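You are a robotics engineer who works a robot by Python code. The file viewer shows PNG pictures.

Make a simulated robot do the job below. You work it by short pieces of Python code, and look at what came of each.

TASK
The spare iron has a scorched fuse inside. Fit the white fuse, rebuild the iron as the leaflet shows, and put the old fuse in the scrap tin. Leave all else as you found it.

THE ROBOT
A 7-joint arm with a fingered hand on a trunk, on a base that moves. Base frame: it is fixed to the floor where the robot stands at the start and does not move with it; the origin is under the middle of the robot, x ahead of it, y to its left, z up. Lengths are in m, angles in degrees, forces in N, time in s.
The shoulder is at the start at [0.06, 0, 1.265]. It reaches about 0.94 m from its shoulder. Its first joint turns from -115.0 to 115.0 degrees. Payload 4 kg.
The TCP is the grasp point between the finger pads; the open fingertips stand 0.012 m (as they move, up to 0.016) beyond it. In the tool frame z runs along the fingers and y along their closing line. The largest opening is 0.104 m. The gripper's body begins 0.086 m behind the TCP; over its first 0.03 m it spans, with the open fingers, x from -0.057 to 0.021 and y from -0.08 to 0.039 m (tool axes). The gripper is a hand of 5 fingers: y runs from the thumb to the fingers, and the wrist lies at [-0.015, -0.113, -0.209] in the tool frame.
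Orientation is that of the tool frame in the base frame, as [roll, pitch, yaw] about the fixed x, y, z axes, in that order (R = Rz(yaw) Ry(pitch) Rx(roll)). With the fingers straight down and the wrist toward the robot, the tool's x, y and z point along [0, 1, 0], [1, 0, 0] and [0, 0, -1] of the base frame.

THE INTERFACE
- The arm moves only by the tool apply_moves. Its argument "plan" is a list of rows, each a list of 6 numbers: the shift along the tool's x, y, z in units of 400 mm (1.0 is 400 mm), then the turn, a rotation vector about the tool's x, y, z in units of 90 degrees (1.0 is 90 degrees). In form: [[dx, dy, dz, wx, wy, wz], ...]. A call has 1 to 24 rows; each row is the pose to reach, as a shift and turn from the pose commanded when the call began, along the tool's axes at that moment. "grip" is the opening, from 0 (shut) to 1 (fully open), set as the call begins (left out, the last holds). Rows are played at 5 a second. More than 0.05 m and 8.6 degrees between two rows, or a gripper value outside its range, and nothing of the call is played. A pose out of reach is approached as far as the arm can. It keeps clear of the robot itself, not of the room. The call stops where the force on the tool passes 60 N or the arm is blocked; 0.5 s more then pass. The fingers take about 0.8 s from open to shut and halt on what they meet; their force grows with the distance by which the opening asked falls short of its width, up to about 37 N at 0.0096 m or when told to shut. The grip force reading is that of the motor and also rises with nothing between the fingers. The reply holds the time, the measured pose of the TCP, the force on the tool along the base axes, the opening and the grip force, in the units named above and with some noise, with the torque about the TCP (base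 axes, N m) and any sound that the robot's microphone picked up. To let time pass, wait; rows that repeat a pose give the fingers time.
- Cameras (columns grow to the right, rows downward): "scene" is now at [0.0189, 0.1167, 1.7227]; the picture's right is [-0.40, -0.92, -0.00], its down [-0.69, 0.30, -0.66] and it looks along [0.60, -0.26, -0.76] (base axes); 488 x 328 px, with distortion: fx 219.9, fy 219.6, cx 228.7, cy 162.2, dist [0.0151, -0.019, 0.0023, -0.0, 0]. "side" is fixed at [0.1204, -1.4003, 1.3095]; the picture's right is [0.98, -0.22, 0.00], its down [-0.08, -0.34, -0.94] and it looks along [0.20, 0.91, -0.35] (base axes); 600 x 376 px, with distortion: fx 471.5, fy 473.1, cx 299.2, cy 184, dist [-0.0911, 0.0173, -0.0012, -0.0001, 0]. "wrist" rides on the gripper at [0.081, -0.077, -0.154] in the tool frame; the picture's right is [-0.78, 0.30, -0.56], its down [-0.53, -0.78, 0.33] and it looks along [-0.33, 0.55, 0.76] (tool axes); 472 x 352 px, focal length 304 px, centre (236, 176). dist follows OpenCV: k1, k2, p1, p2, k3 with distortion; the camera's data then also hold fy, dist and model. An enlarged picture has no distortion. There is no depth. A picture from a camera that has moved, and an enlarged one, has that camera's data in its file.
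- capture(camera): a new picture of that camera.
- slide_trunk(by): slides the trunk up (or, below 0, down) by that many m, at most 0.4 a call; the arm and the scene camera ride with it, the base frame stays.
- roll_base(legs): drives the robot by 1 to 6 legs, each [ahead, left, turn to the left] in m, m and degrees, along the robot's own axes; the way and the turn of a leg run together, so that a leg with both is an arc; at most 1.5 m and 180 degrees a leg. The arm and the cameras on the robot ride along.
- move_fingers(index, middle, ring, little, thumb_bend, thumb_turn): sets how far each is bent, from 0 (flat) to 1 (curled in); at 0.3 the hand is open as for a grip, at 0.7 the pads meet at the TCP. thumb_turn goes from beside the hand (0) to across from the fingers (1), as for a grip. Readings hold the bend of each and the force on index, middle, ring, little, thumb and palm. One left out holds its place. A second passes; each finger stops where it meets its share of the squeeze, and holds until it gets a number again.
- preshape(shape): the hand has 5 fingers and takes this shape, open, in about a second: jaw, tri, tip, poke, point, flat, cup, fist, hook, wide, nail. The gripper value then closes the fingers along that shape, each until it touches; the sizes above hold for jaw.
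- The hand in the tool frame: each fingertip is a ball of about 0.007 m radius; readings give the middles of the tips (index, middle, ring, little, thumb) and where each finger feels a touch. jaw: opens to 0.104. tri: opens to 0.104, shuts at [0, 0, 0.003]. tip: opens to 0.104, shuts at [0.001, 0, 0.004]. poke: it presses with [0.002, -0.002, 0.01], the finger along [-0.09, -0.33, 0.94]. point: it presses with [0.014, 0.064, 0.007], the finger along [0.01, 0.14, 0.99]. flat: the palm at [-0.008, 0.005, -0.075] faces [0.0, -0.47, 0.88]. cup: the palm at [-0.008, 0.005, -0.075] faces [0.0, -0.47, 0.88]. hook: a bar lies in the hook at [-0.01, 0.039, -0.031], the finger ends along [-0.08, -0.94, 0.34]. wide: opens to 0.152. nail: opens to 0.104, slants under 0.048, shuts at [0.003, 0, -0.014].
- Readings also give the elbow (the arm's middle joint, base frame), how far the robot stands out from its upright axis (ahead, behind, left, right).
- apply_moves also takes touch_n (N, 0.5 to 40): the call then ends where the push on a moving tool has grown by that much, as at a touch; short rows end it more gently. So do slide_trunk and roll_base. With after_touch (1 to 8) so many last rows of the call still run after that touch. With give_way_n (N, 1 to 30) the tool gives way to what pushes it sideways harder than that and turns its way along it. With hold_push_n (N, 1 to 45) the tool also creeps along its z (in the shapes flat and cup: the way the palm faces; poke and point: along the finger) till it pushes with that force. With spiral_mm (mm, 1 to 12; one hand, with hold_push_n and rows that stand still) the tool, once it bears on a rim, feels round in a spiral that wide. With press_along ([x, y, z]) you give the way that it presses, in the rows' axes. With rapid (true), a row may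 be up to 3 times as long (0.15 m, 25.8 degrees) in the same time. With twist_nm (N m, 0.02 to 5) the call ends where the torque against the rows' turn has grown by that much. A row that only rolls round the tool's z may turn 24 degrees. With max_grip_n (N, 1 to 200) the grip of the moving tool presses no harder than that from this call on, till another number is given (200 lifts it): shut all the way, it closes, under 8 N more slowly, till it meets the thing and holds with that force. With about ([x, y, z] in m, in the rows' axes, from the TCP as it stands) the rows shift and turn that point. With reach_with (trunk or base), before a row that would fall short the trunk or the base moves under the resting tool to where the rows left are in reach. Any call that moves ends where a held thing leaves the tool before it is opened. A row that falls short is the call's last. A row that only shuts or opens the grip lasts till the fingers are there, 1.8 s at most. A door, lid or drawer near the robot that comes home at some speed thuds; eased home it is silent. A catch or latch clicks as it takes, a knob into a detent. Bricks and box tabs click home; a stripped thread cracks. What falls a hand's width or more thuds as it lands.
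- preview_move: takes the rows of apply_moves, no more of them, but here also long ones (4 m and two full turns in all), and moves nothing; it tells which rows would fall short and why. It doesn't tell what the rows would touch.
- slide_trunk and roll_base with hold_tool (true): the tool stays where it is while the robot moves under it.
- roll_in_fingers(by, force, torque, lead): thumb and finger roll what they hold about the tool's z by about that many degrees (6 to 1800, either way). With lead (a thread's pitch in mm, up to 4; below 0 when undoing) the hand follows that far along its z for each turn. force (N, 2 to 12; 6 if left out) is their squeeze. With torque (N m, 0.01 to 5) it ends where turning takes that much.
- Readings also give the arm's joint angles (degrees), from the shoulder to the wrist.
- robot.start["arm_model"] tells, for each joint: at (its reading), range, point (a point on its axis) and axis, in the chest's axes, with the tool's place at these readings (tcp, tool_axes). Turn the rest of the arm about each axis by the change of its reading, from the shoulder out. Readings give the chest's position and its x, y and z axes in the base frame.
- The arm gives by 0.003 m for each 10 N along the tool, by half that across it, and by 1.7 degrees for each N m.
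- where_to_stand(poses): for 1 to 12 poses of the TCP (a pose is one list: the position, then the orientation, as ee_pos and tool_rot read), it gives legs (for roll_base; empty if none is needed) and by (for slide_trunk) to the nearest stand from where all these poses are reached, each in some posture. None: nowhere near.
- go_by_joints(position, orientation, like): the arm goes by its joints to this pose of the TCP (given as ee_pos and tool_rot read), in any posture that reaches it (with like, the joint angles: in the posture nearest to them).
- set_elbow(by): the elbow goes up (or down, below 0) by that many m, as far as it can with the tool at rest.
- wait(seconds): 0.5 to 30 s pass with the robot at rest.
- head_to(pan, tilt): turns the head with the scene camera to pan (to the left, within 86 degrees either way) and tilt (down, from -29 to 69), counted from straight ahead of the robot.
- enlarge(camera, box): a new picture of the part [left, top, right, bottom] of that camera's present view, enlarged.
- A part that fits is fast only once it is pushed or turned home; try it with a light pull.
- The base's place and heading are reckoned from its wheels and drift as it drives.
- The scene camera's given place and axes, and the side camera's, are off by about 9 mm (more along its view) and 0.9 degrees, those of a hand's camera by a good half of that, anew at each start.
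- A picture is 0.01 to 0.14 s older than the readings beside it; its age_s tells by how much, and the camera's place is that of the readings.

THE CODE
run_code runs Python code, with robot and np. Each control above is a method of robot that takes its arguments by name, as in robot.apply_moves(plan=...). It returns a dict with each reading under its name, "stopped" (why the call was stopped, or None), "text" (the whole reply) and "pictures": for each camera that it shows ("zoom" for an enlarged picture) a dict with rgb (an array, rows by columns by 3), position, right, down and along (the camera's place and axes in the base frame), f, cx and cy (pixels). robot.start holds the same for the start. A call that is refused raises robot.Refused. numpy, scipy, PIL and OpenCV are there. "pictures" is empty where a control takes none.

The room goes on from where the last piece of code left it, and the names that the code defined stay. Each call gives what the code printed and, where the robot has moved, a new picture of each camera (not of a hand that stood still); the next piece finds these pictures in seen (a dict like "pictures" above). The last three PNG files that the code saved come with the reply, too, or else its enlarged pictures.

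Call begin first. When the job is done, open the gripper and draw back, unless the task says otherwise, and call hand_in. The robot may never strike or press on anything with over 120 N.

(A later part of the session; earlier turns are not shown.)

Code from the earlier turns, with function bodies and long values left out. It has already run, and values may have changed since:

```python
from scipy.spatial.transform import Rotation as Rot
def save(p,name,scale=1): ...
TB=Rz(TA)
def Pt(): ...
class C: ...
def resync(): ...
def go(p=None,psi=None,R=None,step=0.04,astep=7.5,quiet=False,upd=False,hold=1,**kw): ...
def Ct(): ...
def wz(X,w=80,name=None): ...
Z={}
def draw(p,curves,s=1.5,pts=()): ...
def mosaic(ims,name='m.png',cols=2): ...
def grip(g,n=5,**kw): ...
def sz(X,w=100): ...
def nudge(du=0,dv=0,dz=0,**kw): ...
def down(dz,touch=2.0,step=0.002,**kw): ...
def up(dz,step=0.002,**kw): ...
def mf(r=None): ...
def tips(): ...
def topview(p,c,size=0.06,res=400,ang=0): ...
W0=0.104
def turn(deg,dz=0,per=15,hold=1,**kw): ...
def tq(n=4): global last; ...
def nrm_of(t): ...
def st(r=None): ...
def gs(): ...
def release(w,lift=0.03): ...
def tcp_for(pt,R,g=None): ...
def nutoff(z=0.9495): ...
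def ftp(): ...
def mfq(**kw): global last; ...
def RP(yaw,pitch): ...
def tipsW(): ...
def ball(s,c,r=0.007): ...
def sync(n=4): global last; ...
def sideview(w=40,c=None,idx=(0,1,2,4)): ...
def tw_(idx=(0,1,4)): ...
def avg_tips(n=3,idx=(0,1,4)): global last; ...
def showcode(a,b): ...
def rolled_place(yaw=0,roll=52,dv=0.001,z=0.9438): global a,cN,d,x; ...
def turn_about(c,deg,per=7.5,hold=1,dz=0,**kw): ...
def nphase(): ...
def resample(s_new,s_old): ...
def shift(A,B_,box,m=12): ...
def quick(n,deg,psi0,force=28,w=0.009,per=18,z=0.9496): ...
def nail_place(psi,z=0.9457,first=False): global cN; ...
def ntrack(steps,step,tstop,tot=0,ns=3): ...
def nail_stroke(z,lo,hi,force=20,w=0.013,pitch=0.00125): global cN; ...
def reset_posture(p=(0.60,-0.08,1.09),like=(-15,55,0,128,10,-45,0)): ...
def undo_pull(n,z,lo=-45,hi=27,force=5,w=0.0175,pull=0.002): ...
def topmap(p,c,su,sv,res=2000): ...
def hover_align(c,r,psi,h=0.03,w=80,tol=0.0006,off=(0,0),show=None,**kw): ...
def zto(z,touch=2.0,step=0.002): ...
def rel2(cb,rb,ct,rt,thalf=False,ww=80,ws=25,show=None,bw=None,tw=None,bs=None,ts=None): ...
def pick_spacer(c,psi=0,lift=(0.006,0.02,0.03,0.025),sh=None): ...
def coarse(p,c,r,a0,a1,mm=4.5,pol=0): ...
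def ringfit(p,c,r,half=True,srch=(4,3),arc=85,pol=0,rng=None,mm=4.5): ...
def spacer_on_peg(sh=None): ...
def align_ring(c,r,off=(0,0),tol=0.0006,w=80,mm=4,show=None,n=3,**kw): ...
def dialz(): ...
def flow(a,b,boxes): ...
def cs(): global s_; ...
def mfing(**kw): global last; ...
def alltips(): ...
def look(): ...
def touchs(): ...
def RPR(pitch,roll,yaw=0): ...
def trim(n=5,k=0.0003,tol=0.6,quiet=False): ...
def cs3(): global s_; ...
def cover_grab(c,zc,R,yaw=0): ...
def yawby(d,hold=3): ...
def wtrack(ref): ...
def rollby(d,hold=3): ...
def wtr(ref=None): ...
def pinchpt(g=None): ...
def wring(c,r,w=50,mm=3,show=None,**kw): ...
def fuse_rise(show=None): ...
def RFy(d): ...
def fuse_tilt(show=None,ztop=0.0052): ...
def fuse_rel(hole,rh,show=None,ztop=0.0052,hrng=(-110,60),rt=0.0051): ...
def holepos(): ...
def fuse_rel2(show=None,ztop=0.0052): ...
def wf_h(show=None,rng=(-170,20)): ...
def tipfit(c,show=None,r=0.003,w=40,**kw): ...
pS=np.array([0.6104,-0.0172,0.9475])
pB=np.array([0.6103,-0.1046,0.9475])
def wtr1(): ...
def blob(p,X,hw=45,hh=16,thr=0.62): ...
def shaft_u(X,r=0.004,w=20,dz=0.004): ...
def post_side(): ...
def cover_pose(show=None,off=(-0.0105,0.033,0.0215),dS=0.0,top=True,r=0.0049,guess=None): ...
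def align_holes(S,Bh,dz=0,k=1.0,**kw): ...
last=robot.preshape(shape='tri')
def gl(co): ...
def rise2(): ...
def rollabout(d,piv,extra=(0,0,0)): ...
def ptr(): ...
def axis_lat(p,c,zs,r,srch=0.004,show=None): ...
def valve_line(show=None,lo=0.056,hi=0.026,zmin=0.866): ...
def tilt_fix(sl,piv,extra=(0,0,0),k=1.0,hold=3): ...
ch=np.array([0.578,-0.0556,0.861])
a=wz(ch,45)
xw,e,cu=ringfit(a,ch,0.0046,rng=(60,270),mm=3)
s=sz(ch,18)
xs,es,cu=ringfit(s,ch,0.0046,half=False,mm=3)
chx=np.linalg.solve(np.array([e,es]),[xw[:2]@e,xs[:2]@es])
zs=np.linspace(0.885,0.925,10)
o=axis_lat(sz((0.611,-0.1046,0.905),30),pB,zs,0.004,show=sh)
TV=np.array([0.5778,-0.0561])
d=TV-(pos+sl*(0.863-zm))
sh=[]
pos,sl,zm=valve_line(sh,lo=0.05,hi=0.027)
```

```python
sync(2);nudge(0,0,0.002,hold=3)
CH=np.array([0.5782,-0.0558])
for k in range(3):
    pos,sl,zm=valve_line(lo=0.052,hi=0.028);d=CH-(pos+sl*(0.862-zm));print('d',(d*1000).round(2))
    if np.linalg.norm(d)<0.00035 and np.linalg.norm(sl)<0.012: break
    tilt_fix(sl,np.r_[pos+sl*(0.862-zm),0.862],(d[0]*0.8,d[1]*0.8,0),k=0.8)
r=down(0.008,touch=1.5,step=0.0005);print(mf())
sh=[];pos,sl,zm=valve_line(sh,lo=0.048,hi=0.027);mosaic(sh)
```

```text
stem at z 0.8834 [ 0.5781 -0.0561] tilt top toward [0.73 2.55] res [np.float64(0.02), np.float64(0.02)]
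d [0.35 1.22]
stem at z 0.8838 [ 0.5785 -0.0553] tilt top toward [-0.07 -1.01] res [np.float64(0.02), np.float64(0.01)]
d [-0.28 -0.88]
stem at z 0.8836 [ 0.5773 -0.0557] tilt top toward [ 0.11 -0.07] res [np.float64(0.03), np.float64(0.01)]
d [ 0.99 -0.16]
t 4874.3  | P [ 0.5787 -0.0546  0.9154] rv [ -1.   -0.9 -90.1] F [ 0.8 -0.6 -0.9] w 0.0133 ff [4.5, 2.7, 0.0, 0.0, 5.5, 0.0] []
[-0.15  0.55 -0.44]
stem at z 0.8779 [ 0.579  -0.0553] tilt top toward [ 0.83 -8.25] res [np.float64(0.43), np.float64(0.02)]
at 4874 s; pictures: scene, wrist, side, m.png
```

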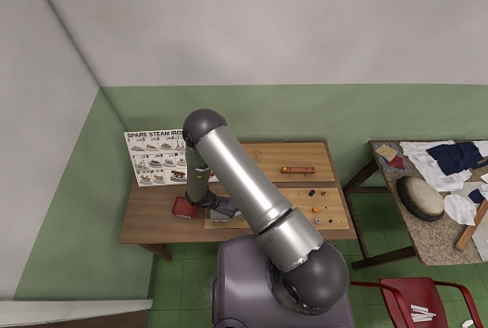

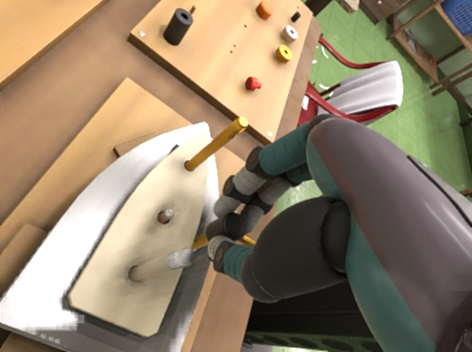

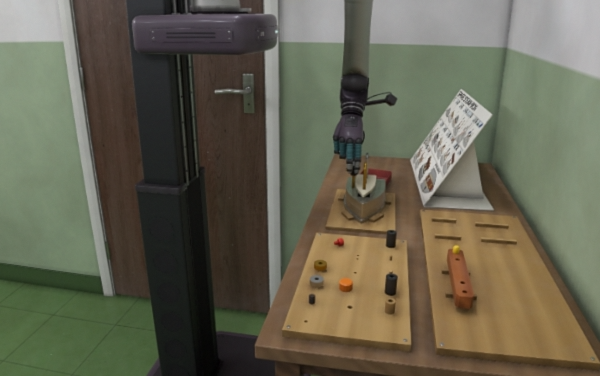

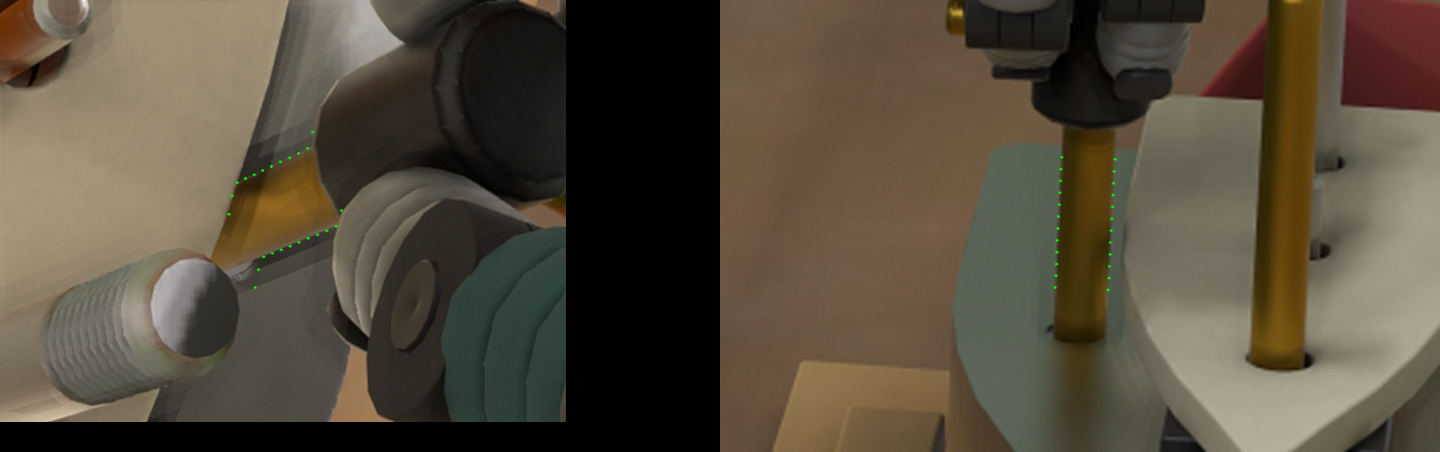

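```python
def valve_line2(show=None):
    P=Pt();zs=np.linspace(0.8735,min(0.886,P[2]-0.029),7);mid=np.r_[P[:2],P[2]-0.015]
    a=wz(mid,90);e,l,_,zm,res=axis_lat(a,np.r_[CH,0.88],zs,0.004,srch=0.002)
    zt=P[2]+0.0035;xt,e2,cu=ringfit(a,np.r_[P[:2]+[0,-0.001],zt],0.009,half=False,mm=3)
    slw=(xt[:2]@e-l)/(zt-zm)
    zs2=np.linspace(0.865,P[2]-0.024,10);o=axis_lat(sz(np.r_[P[:2],zs2.mean()],30),np.r_[CH,0.88],zs2,0.004,srch=0.002,show=show)
    E=np.array([e,o[0]]);sl=np.linalg.solve(E,[slw,o[2]]);pos=np.linalg.solve(E,[l,o[1]+o[2]*(zm-o[3])])
    if show is not None: show.append(draw(a,[cu,np.array([np.r_[pos+q*e,z] for z in zs for q in (-0.004,0.004)])],1.2))
    print('stem at %.4f'%zm,pos.round(4),'tilt',np.degrees(sl).round(2),'at cover',(pos+sl*(0.86-zm)).round(4),'tip',(pos+sl*(0.8365-zm)).round(4),round(res*1000,2))
    return pos,sl,zm
sh=[];pos,sl,zm=valve_line2(sh);mosaic(sh)
```

```text
stem at 0.8798 [ 0.579  -0.0557] tilt [ 0.38 -1.23] at cover [ 0.5789 -0.0553] tip [ 0.5787 -0.0547] 0.03
at 4874 s; pictures: m.png
```

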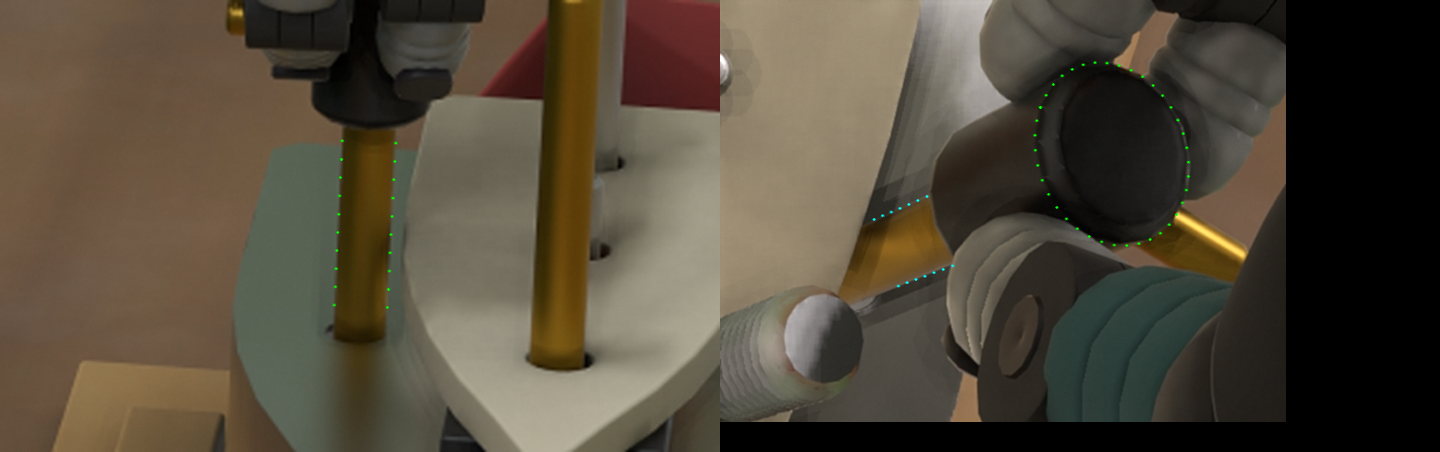

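```python
for k in range(3):
    tp=pos+sl*(0.8365-zm);d=TV-tp
    if k>0 and np.linalg.norm(d)<0.0004: break
    tilt_fix(sl,np.r_[tp,0.8365],(d[0]*0.8,d[1]*0.8,-0.007 if k==0 else 0),k=0.7)
    pos,sl,zm=valve_line2();print(mf(),Pt())
r=down(0.012,touch=2.0,step=0.0005);print(mf(),r.get('heard'))
sh=[];pos,sl,zm=valve_line2(sh);mosaic(sh)
```

```text
stem at 0.8766 [ 0.5774 -0.0559] tilt [-1.1  -0.16] at cover [ 0.5777 -0.0559] tip [ 0.5781 -0.0558] 0.02
[-0.18 -0.   -0.42] [ 0.5759 -0.0545  0.9087]
stem at 0.8762 [ 0.5778 -0.0558] tilt [-0.31 -0.37] at cover [ 0.5779 -0.0557] tip [ 0.578  -0.0556] 0.0
[ 0.23  0.21 -0.52] [ 0.5764 -0.0543  0.9079]
stem at 0.8766 [ 0.5776 -0.0561] tilt [-0.27  0.89] at cover [ 0.5777 -0.0564] tip [ 0.5778 -0.0567] 0.01
[-0.1  -0.24 -0.83] [ 0.5762 -0.0544  0.9087]
t 4880.3 stopped in row 11: the force on th | P [ 0.5779 -0.0554  0.9053] rv [ -2.7  -1.2 -90. ] F [ 0.6  0.3 -0.4] w 0.0122 ff [5.4, 4.6, 0.0, 0.0, 5.9, 0.1] []
None None
stem at 0.8749 [ 0.5783 -0.0566] tilt [-0.06  0.58] at cover [ 0.5783 -0.0568] tip [ 0.5783 -0.057 ] 0.01
at 4880 s; pictures: scene, wrist, side, m.png
```

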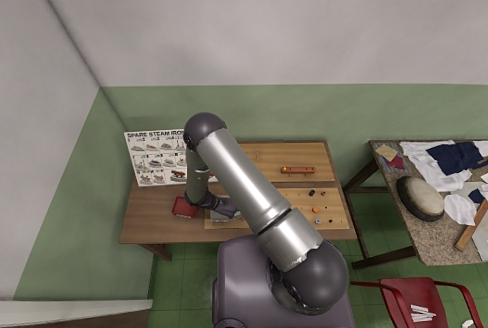

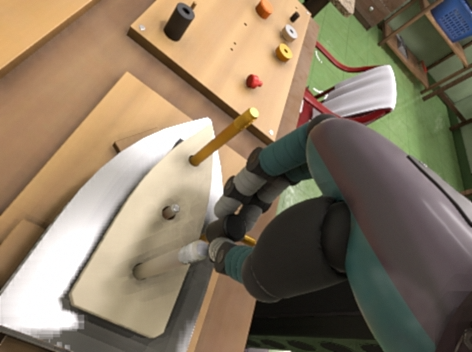

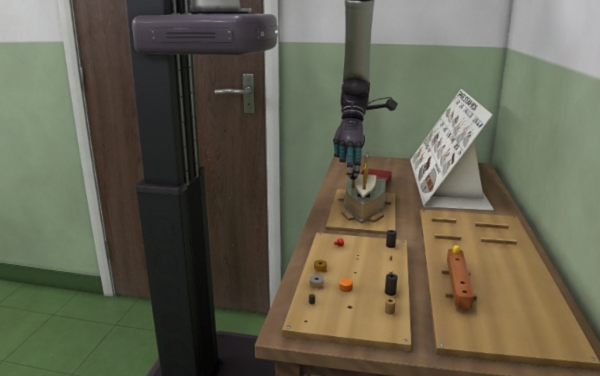

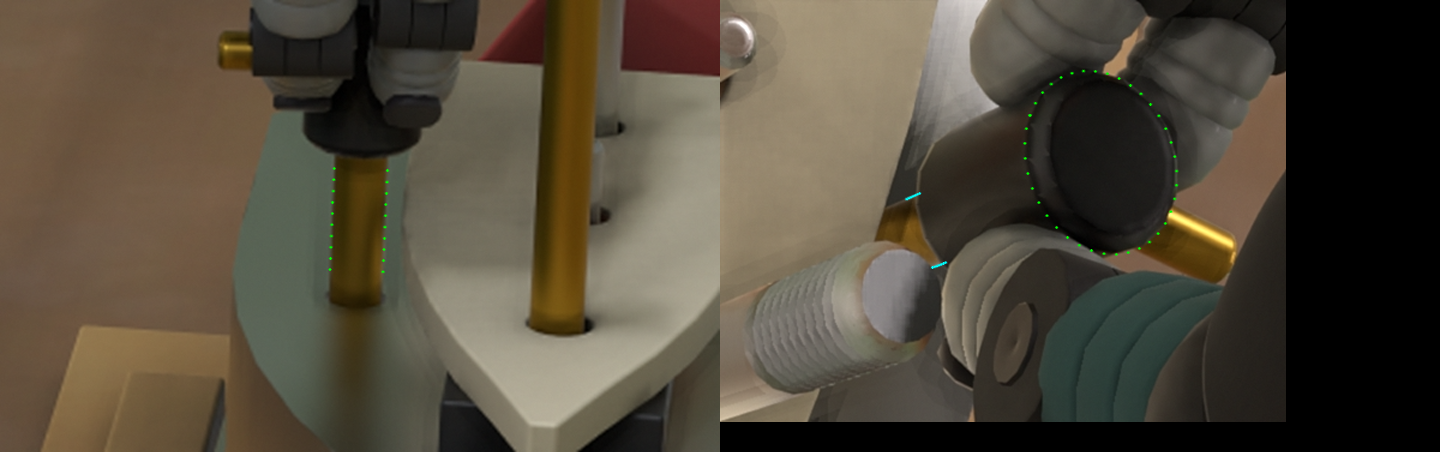

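```python
def vrise(show=None,g=0.888):
    ref=Z['valve_home'][1]
    x0,_,_=ringfit(ref,(0.578,-0.058,0.8805),0.0087,half=True,mm=4)
    s=sz((0.578,-0.057,g),22);x,_,cu=ringfit(s,(0.578,-0.057,g),0.0087,half=True,mm=7,arc=70)
    def zat(p,x,v): o=p['position'];return o[2]+(x[2]-o[2])*(v-o[1])/(x[1]-o[1])
    if show is not None: show.append(draw(s,[cu],1))
    return round((zat(s,x,-0.0565)-zat(ref,x0,-0.0572))*1000,2)
sh=[];print(vrise(sh),Pt(),Ct())
nudge(0,0,-0.0015,hold=3);print(mf(),vrise(sh),Pt())
mosaic(sh)
```

```text
6.91 [ 0.5779 -0.0554  0.9053] [ 0.5779 -0.0554  0.9053]
[-0.22  0.17  2.35] 6.53 [ 0.578  -0.0545  0.9033]
at 4881 s; pictures: scene, wrist, side, m.png
```

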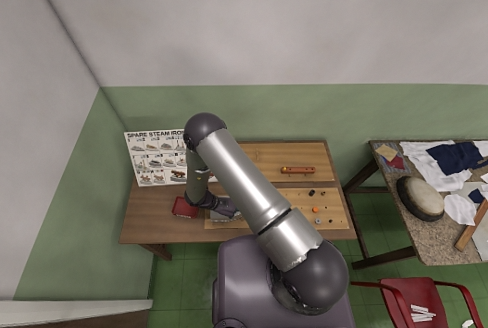

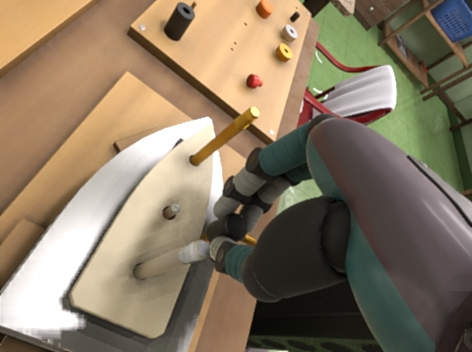

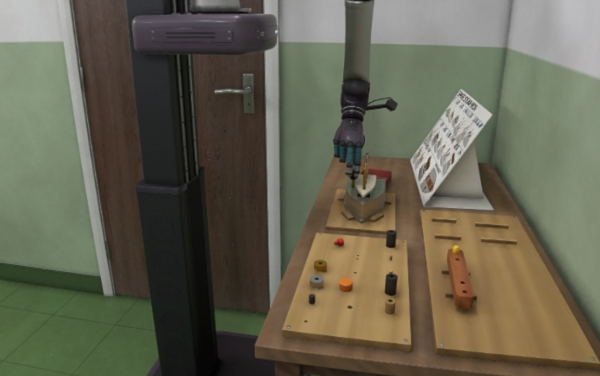

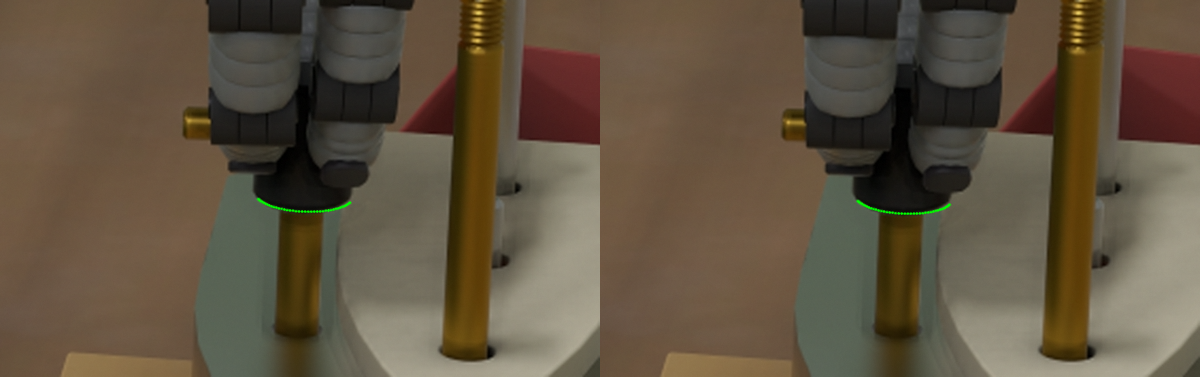

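```python
grip(0.003/W0,n=6,max_grip_n=18);gs()
g=0.887
for k in range(12):
    nudge(0,0,-0.001,hold=3);f=mf();v_=vrise(g=g);g=0.8805+v_/1000;print(Pt(),f,last['finger forces'],v_,last.get('heard') or '')
    if last.get('heard') or f[2]>13.5: break
    if np.linalg.norm(f[:2])>1.2: nudge(np.clip(f[0]*0.0003,-0.0005,0.0005),np.clip(f[1]*0.0003,-0.0005,0.0005),0)
sh=[];vrise(sh,g);sh.append(wz(Pt(),80)['rgb']);mosaic(sh)
```

```text
w 0.0111 ff [8.6, 9.8, 0.1, 0.0, 15.5, 0.0] F [0.01 0.24 2.03] [[9.8, 10.2, 2.5], [-7.9, 12.1, 2.8], [-0.3, -11.8, 1.7]]
[ 0.5779 -0.0545  0.9028] [-0.17  0.25  4.01] [8.7, 10.0, 0.0, 0.1, 15.9, 0.0] 6.04 
[ 0.5773 -0.0542  0.903 ] [-0.12  0.56  5.64] [8.6, 10.2, 0.1, 0.1, 16.2, 0.0] 5.61 
[ 0.5773 -0.0542  0.9027] [-0.29  0.42  6.59] [9.3, 9.6, 0.0, 0.0, 16.3, 0.0] 5.46 
[ 0.5774 -0.0543  0.9026] [-0.33  0.74  7.24] [9.2, 10.0, 0.0, 0.0, 16.5, 0.1] 5.44 
[ 0.5784 -0.0549  0.9012] [-0.46  0.38  8.59] [9.3, 10.4, 0.0, 0.0, 16.8, 0.1] 4.5 
[ 0.5786 -0.0549  0.9009] [-0.17  0.71  9.82] [9.3, 10.3, 0.1, 0.0, 16.9, 0.0] 4.31 
[ 0.5788 -0.0548  0.9006] [-0.35  0.5  11.48] [9.4, 10.8, 0.0, 0.0, 17.2, 0.0] 3.88 
[ 0.5783 -0.0548  0.9002] [-0.22  0.23 11.61] [9.7, 8.8, 0.1, 0.0, 17.6, 0.0] 3.36 
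[ 0.5792 -0.0533  0.8978] [-0.24  0.53 11.75] [9.6, 9.0, 0.1, 0.0, 17.2, 0.0] 1.33 
HEARD snap
[ 0.5785 -0.0549  0.898 ] [-0.07  0.21  9.13] [8.6, 8.8, 0.0, 0.0, 17.8, 0.1] 0.37 snap
at 4892 s; pictures: scene, wrist, side, m.png
```

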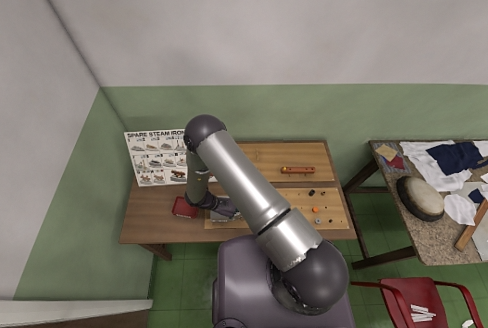

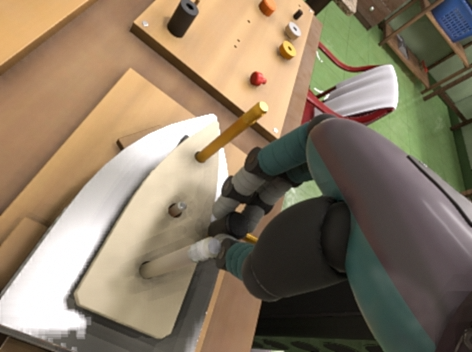

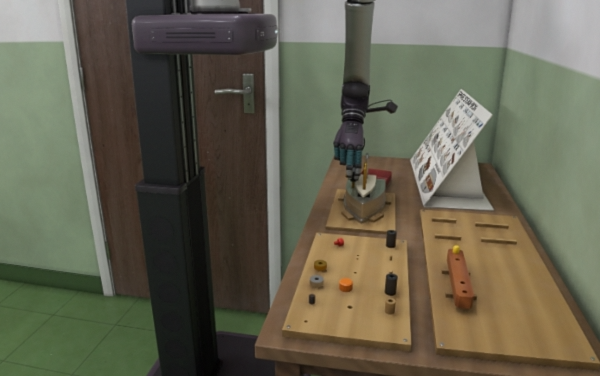

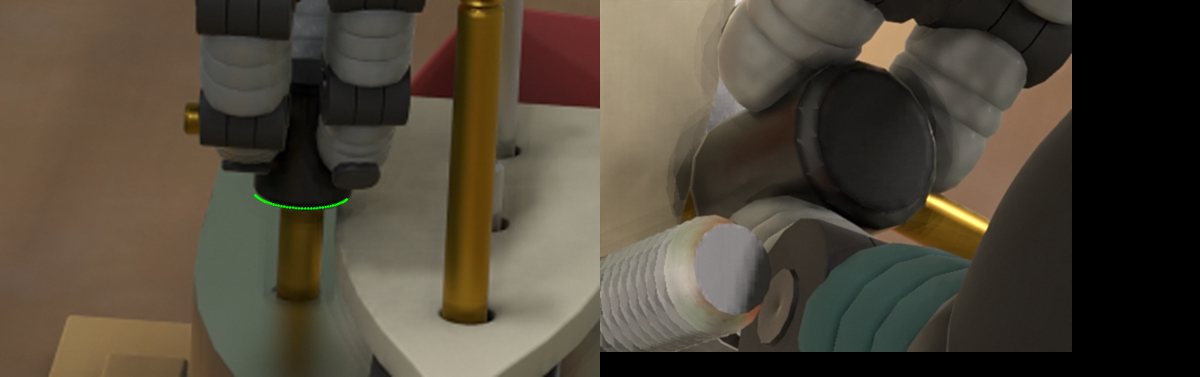

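```python
for k in range(3):
    nudge(0,0,-0.001,hold=3);f=mf();print(f,vrise(g=0.881))
    if f[2]>13: break
nudge(0,0,0.004,step=0.001,hold=2);print(mf())
release(0.03,0.012);up(0.05,step=0.005,touch_n=3)
sh=[];print(vrise(sh,0.8805))
a=wz((0.572,-0.057,0.895),90);ta=topview(a,(0.5773,-0.057,0.8945),0.06,480)
mosaic([sh[0],ta,topview(Z['valve_home'][0],(0.5773,-0.058,0.8945),0.06,480)],cols=3)
```

```text
[0.01 0.24 9.81] -0.43
[-0.08  1.14 11.68] -0.7
[ 0.14  1.04 11.87] -0.74
[0.03 0.03 4.83]
-0.16
at 4903 s; pictures: scene, wrist, side, m.png
```

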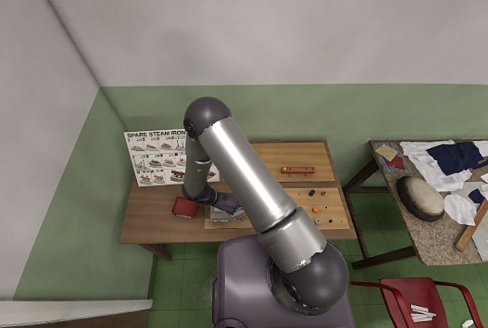

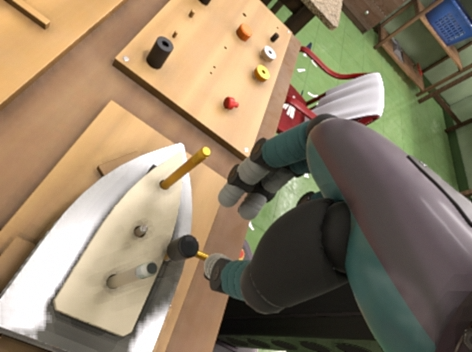

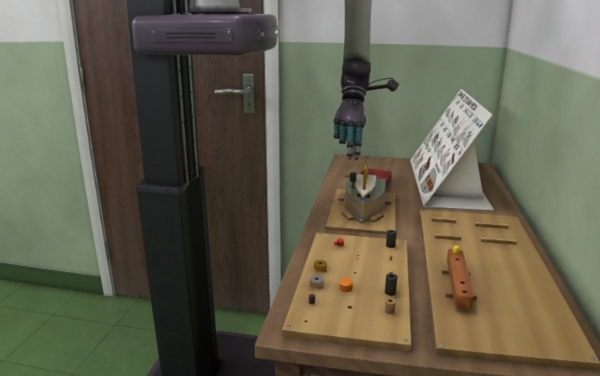

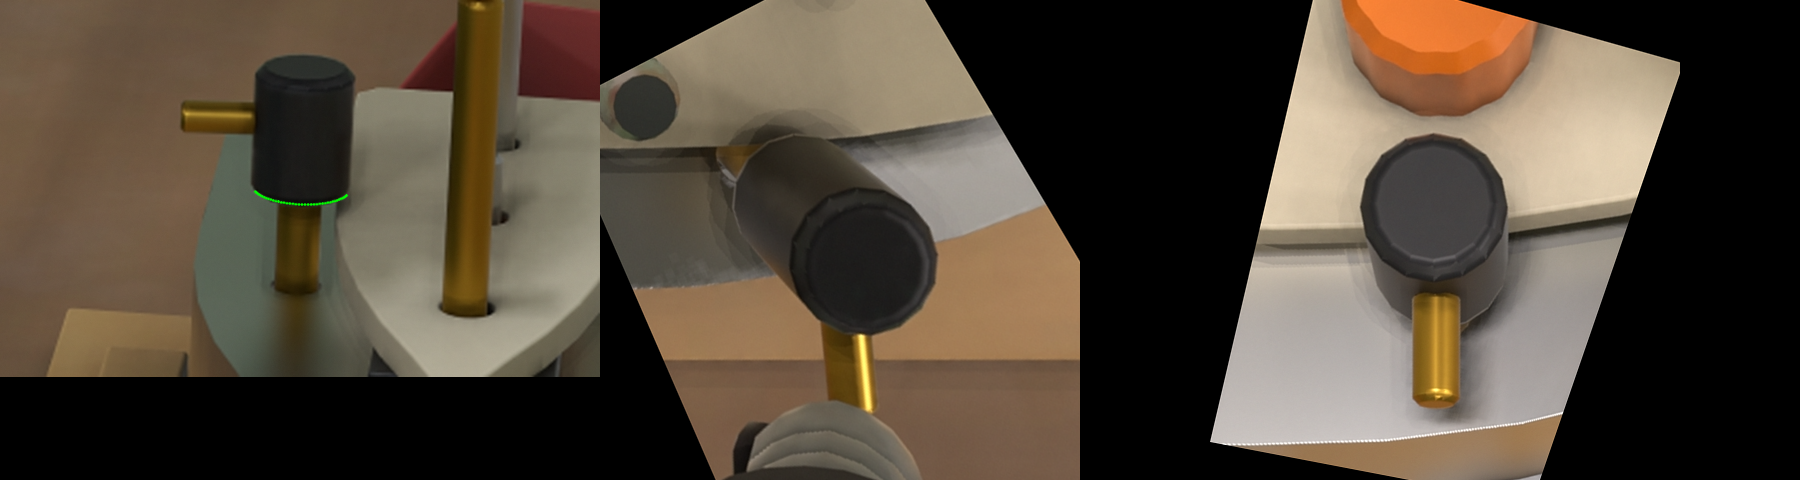

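```python
def pin_heading(a,c):
    ta=topview(a,(c[0],c[1],0.8945),0.06,480).astype(np.float32);m=(ta[...,0]-ta[...,2])/(ta.sum(2)+30)>0.28
    ys=np.arange(342,398);L_,R_=[],[]
    for y in ys:
        xs=np.where(m[y,190:300])[0]+190
        if len(xs)>20: L_.append((y,xs[0]));R_.append((y,xs[-1]))
    sl=[np.polyfit(*np.array(k).T,1)[0] for k in (L_,R_)];return np.degrees(np.arctan(sl)).round(1),len(L_)
print(pin_heading(a,(0.5773,-0.057)))
cV=np.array([0.5778,-0.0567,0.900])
go((0.5778,-0.056,0.914),-87.5,step=0.008,upd=True,quiet=True)
cV=hover_align(cV,0.009,-87.5,off=(0,0.001))
zto(0.8955,step=0.003)
grip(0.016/W0,n=4,max_grip_n=8);grip(0.009/W0,n=5);gs()
turn(-5.5,hold=3);print(mf(),last.get('heard'))
release(0.03,0.012);up(0.05,step=0.005,touch_n=3);nudge(0.006,0,0.03,step=0.01,hold=2)
a=wz((0.572,-0.057,0.895),70);print(pin_heading(a,(0.5773,-0.057)),vrise(None,0.8805))
save(topview(a,(0.5773,-0.057,0.8945),0.06,480),'a.png')
```

```text
(array([6.2, 5.3]), 56)
align res mm [0.37 0.22] target [ 0.5768 -0.0572  0.9   ]
t 4907.5  | P [ 0.5769 -0.0569  0.8957] rv [ -0.1  -0.3 -87.4] F [ 0.6 -1.1  0.9] w 0.0289 ff [0.0, 0.0, 0.0, 0.0, 0.0, 0.1] []
w 0.015 ff [3.4, 1.8, 0.0, 0.0, 6.0, 0.0] F [ 0.25  0.89 -0.09] [[8.9, 13.9, 3.1], [-9.4, 13.5, 2.5], [0.3, -12.8, 2.6]]
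[0.1  0.61 0.12] None
(array([5.1, 4.9]), 56) -0.76
at 4920 s; pictures: scene, wrist, side, a.png
```

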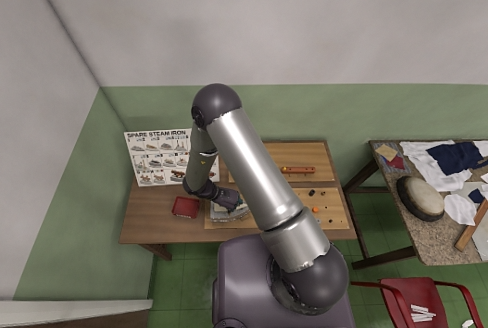

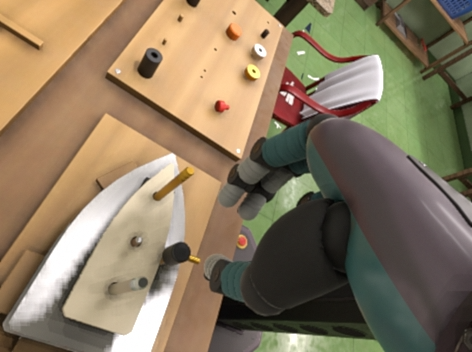

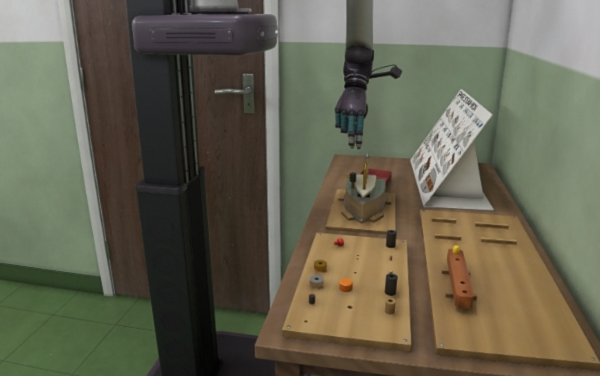

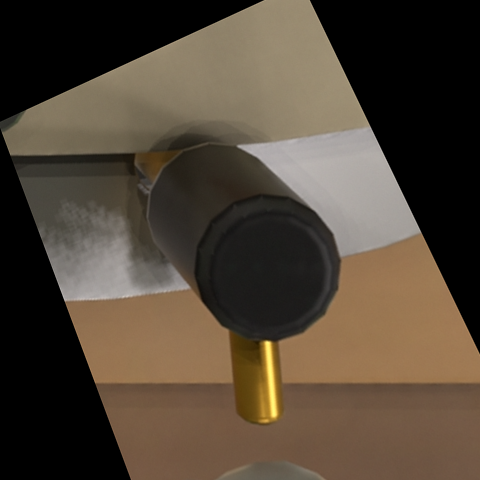

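```python
def valve_turn(deg,psi0):
    global cV
    go((0.5778,-0.056,0.914),psi0,step=0.008,upd=True,quiet=True)
    cV=hover_align(cV,0.009,psi0,off=(0,0.001));nudge(0,-0.0004,0)
    zto(0.8945,step=0.003)
    grip(0.016/W0,n=4,max_grip_n=15);grip(0.005/W0,n=6);gs()
    t0=tq(5);turn(deg,per=2,hold=3);h=last.get('heard');print(mf(),tq(5)-t0,h)
    release(0.03,0.012);up(0.05,step=0.005,touch_n=3);go(Ct()+[0.006,0,0.03],-90,step=0.01,hold=2,quiet=True)
    a=wz((0.572,-0.057,0.895),70);print(pin_heading(a,(0.5773,-0.057)),vrise(None,0.8805))
    save(topview(a,(0.5773,-0.057,0.8945),0.06,480),'a.png')
valve_turn(-10,-85)
```

```text
align res mm [-0.3   0.07] target [ 0.5775 -0.0591  0.9   ]
t 4925.6  | P [ 0.5782 -0.0586  0.8947] rv [ -0.1   0.1 -85.2] F [ 1.1 -0.5  0.3] w 0.0305 ff [0.0, 0.1, 0.0, 0.0, 0.0, 0.0] []
w 0.0134 ff [5.2, 6.2, 0.0, 0.0, 12.1, 0.0] F [-0.46  2.43  0.08] [[8.8, 11.8, 3.8], [-8.7, 11.7, 3.1], [1.0, -11.8, 1.6]]
[0.78 1.16 0.23] [ 0.018 -0.008  0.054] None
(array([-1.5, -1.5]), 56) -1.4
at 4943 s; pictures: scene, wrist, side, a.png
```

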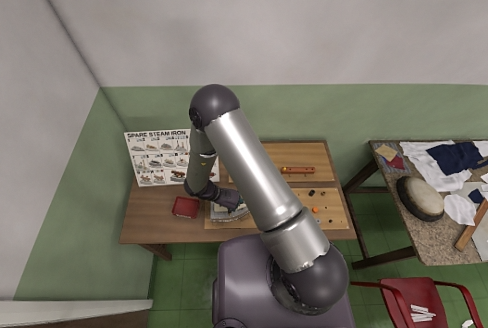

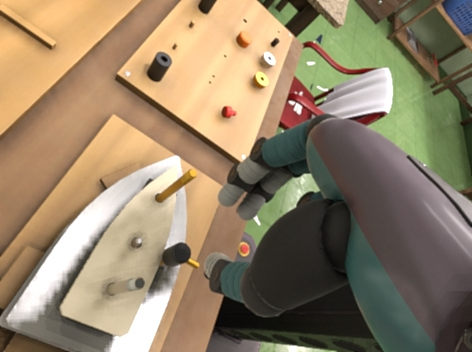

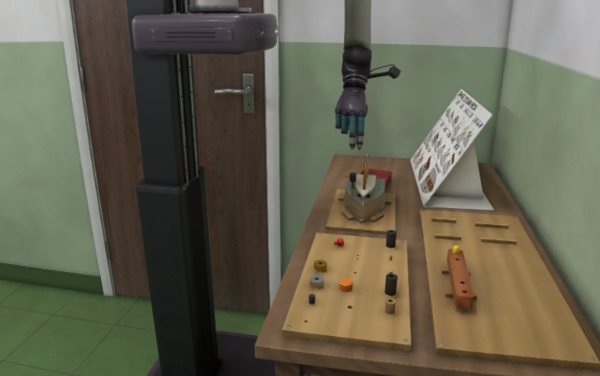

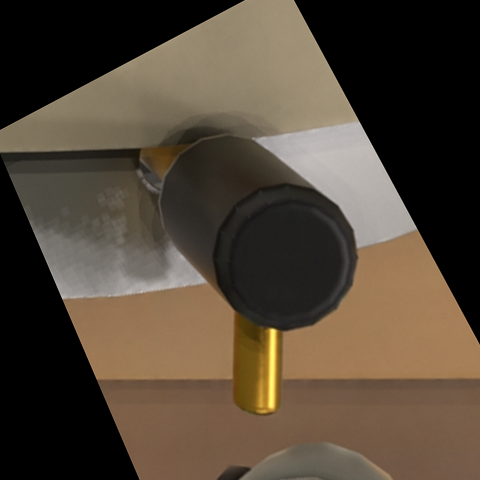

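```python
def valve_state(show=None):
    a=wz((0.578,-0.057,0.892),70);xt,e,cu=ringfit(a,(0.578,-0.058,0.900),0.009,half=False,mm=4)
    s=sz((0.578,-0.057,0.885),24);o=axis_lat(s,np.r_[CH,0.88],np.linspace(0.864,0.875,6),0.004,srch=0.003)
    xs,es,cs_=ringfit(s,xt,0.009,rng=(95,265),mm=4)
    hd=np.linalg.solve(np.array([e,es]),[xt[:2]@e,xs[:2]@es])
    st_=tipfit(pS);br=tipfit(pB)
    def corr(x,p=a): return x
    if show is not None: show+=[draw(a,[cu],1),draw(s,[cs_],1)]
    print('head wrist',xt,'side',xs,'->',hd.round(4),'| stem u at .87',round((o[1]+0.057*o[0][1])/o[0][0],4),'| steel',st_,'brass',br)
    return hd
sh=[];hd=valve_state(sh);mosaic(sh)
```

```text
head wrist [ 0.5771 -0.0607  0.9   ] side [ 0.5783 -0.0527  0.9   ] -> [ 0.5787 -0.0592] | stem u at .87 0.5779 | steel [ 0.6104 -0.0167  0.9475] brass [ 0.6104 -0.1036  0.9475]
at 4943 s; pictures: m.png
```

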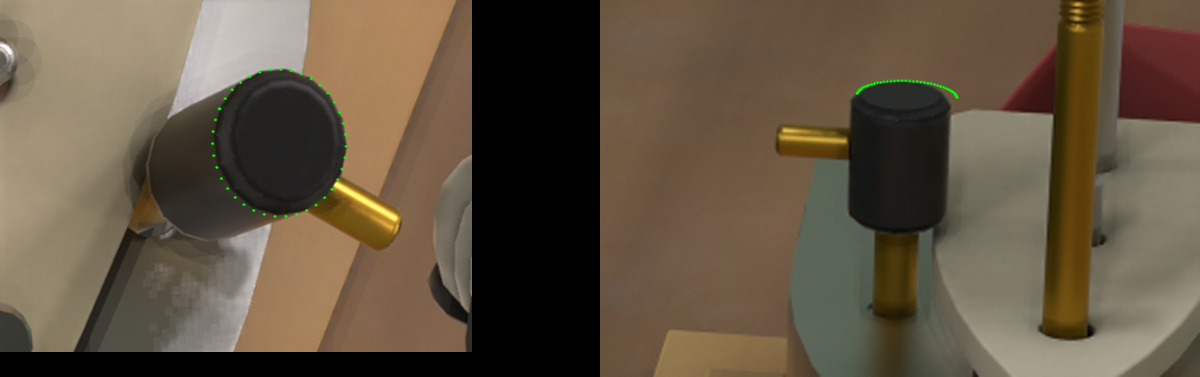

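```python
def headpos(show=None,g=(0.5775,-0.059,0.900)):
    a=wz(g,70);xt,e,cu=ringfit(a,g,0.009,half=False,mm=4)
    sp=tipfit((0.611,-0.0576,0.888),r=0.0019)
    if show is not None: show.append(draw(a,[cu],1))
    return xt,((xt-sp)[:2]*1000).round(1)
go((0.5772,-0.058,0.914),-90,step=0.008,upd=True,quiet=True)
zto(0.897,step=0.003)
print(headpos(),tips())
nudge(0,0.004,0,step=0.001,hold=3);print(Pt(),mf(),last['finger forces'],headpos())
for k in range(7):
    nudge(0,0.0009,0,hold=3);x,r_=headpos();print(Pt(),mf(),last['finger forces'],x,r_)
    if r_[1]>0.2 or abs(mf()[1])>3: break
nudge(0,-0.004,0,step=0.001,hold=3);sh=[];print(headpos(sh),vrise(sh,0.8805));mosaic(sh)
```

```text
t 4947.7  | P [ 0.5781 -0.0578  0.8959] rv [ -0.1  -0.1 -89.8] F [0.4 0.1 0.1] w 0.0304 ff [0.0, 0.0, 0.1, 0.0, 0.0, 0.0] []
(array([ 0.5764, -0.0613,  0.9   ]), array([-34.1,  -4. ])) [[8.6, 21.5, 3.4], [-8.4, 22.1, 4.4], [0.1, -23.0, 3.1]]
[ 0.5773 -0.0532  0.8956] [-0.15  0.09 -0.34] [0.0, 0.0, 0.0, 0.1, 0.0, 0.0] (array([ 0.5761, -0.0618,  0.9   ]), array([-34.2,  -4.1]))
[ 0.578  -0.0514  0.8972] [ 0.11 -0.1  -0.16] [0.1, 0.0, 0.0, 0.0, 0.0, 0.0] [ 0.577 -0.06   0.9  ] [-34.  -4.]
[ 0.5761 -0.0509  0.8962] [ 0.38 -0.15  0.27] [0.0, 0.2, 0.0, 0.0, 0.1, 0.1] [ 0.5762 -0.0599  0.9   ] [-33.9  -3.5]
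[ 0.5761 -0.0509  0.8965] [ 0.6  -0.36 -0.04] [0.0, 0.1, 0.1, 0.1, 0.0, 0.1] [ 0.5763 -0.0598  0.9   ] [-33.9  -3.4]
[ 0.5768 -0.0506  0.8978] [-0.07  0.06  0.24] [0.0, 0.2, 0.0, 0.1, 0.0, 0.0] [ 0.5758 -0.0601  0.9   ] [-34.1  -2.1]
[ 0.5774 -0.0486  0.8984] [ 0.07  0.16 -0.05] [0.0, 0.4, 0.0, 0.0, 0.0, 0.0] [ 0.5765 -0.0592  0.9   ] [-34.1  -1.4]
[ 0.5773 -0.0485  0.8984] [-0.03 -0.09 -0.19] [0.0, 0.1, 0.0, 0.0, 0.0, 0.0] [ 0.5764 -0.0592  0.9   ] [-34.   -1.4]
[ 0.5785 -0.0473  0.8959] [-0.27 -0.36  0.04] [0.1, 0.7, 0.0, 0.0, 0.0, 0.0] [ 0.5773 -0.0575  0.9   ] [-33.3  -0.9]
(array([ 0.5767, -0.0576,  0.9   ]), array([-33.5,  -0.9])) -0.24
at 4957 s; pictures: scene, wrist, side, m.png
```

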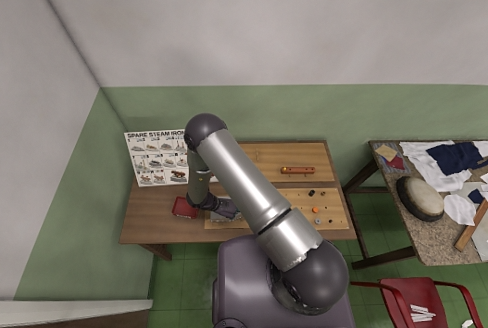

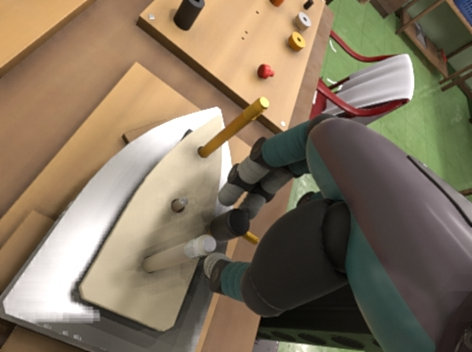

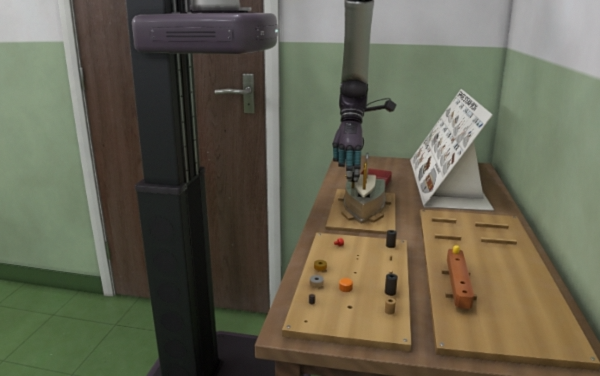

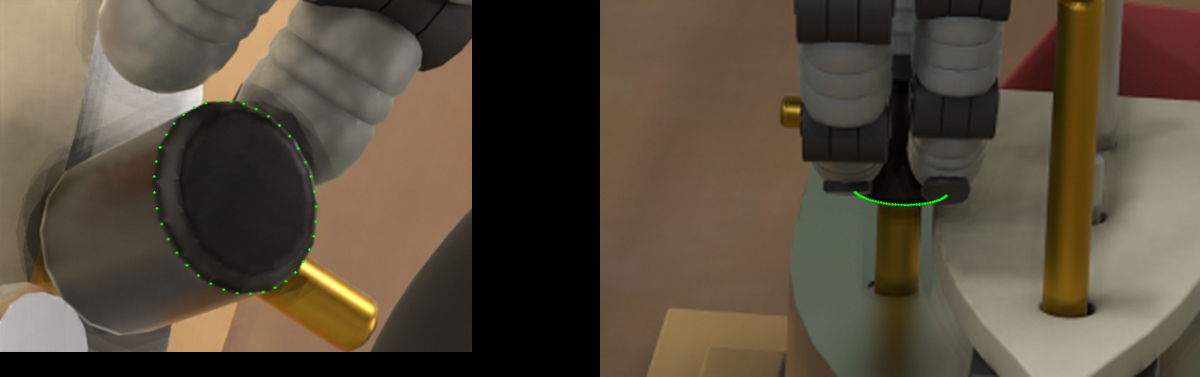

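```python
import inspect
resync();st();print(alltips())
r=nudge(0,-0.004,0,hold=2,touch_n=2)
r=up(0.03,step=0.003,touch_n=2);st()
r=up(0.06,step=0.006,touch_n=3);st()
```

```text
t 4957.1  | P [ 0.5775 -0.0517  0.8964] rv [ -0.1  -0.1 -89.8] F [ 0.  -0.1 -0.4] w 0.0307 ff [0.0, 0.0, 0.0, 0.0, 0.0, 0.0] []
[[8.3, 21.9, 4.2], [-8.1, 22.2, 3.6], [-25.5, -7.3, -56.3], [-36.5, -8.6, -61.6], [0.1, -23.0, 3.1]]
t 4960.7  | P [ 0.5785 -0.0546  0.9273] rv [ -0.1  -0.1 -89.8] F [-0.1  1.3 -0.2] w 0.0307 ff [0.0, 0.1, 0.0, 0.1, 0.0, 0.0] []
t 4963.9  | P [ 0.5777 -0.0565  0.9853] rv [ -0.1  -0.1 -89.8] F [-0.1 -1.1  0.1] w 0.0307 ff [0.0, 0.0, 0.0, 0.1, 0.0, 0.0] []
at 4964 s; pictures: scene, wrist, side
```

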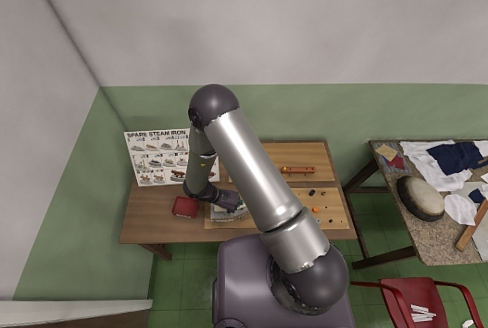

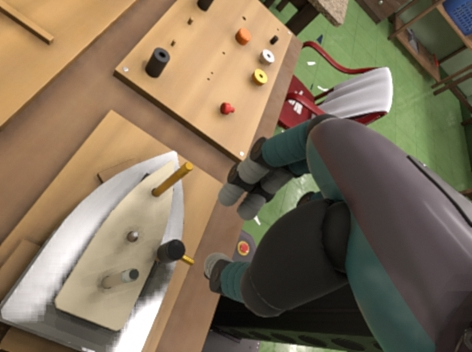

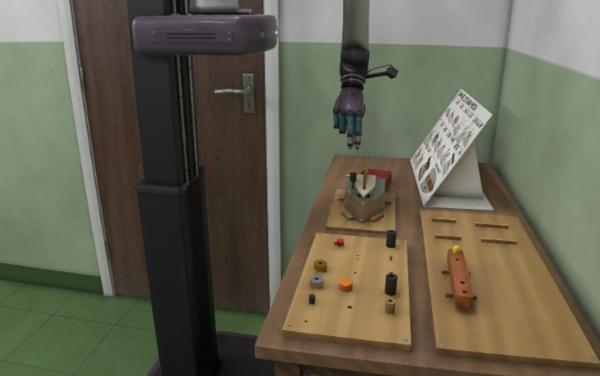

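```python
d=Z['dial_home']
print(type(d))
ims=[x['rgb'] for x in (d if isinstance(d,(tuple,list)) else [d])]
for k in ['stack1','stack_side','handle_home']:
    d=Z[k];ims+=[x['rgb'] for x in (d if isinstance(d,(tuple,list)) else [d])]
mosaic(ims,'m.png',cols=3)
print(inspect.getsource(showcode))
```

```text
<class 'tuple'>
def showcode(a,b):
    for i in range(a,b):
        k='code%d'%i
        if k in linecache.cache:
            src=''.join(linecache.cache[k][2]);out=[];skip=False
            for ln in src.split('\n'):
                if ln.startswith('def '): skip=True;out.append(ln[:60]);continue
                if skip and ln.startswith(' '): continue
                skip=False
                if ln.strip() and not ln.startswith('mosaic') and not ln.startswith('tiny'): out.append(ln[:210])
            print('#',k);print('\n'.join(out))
at 4964 s; pictures: m.png
```

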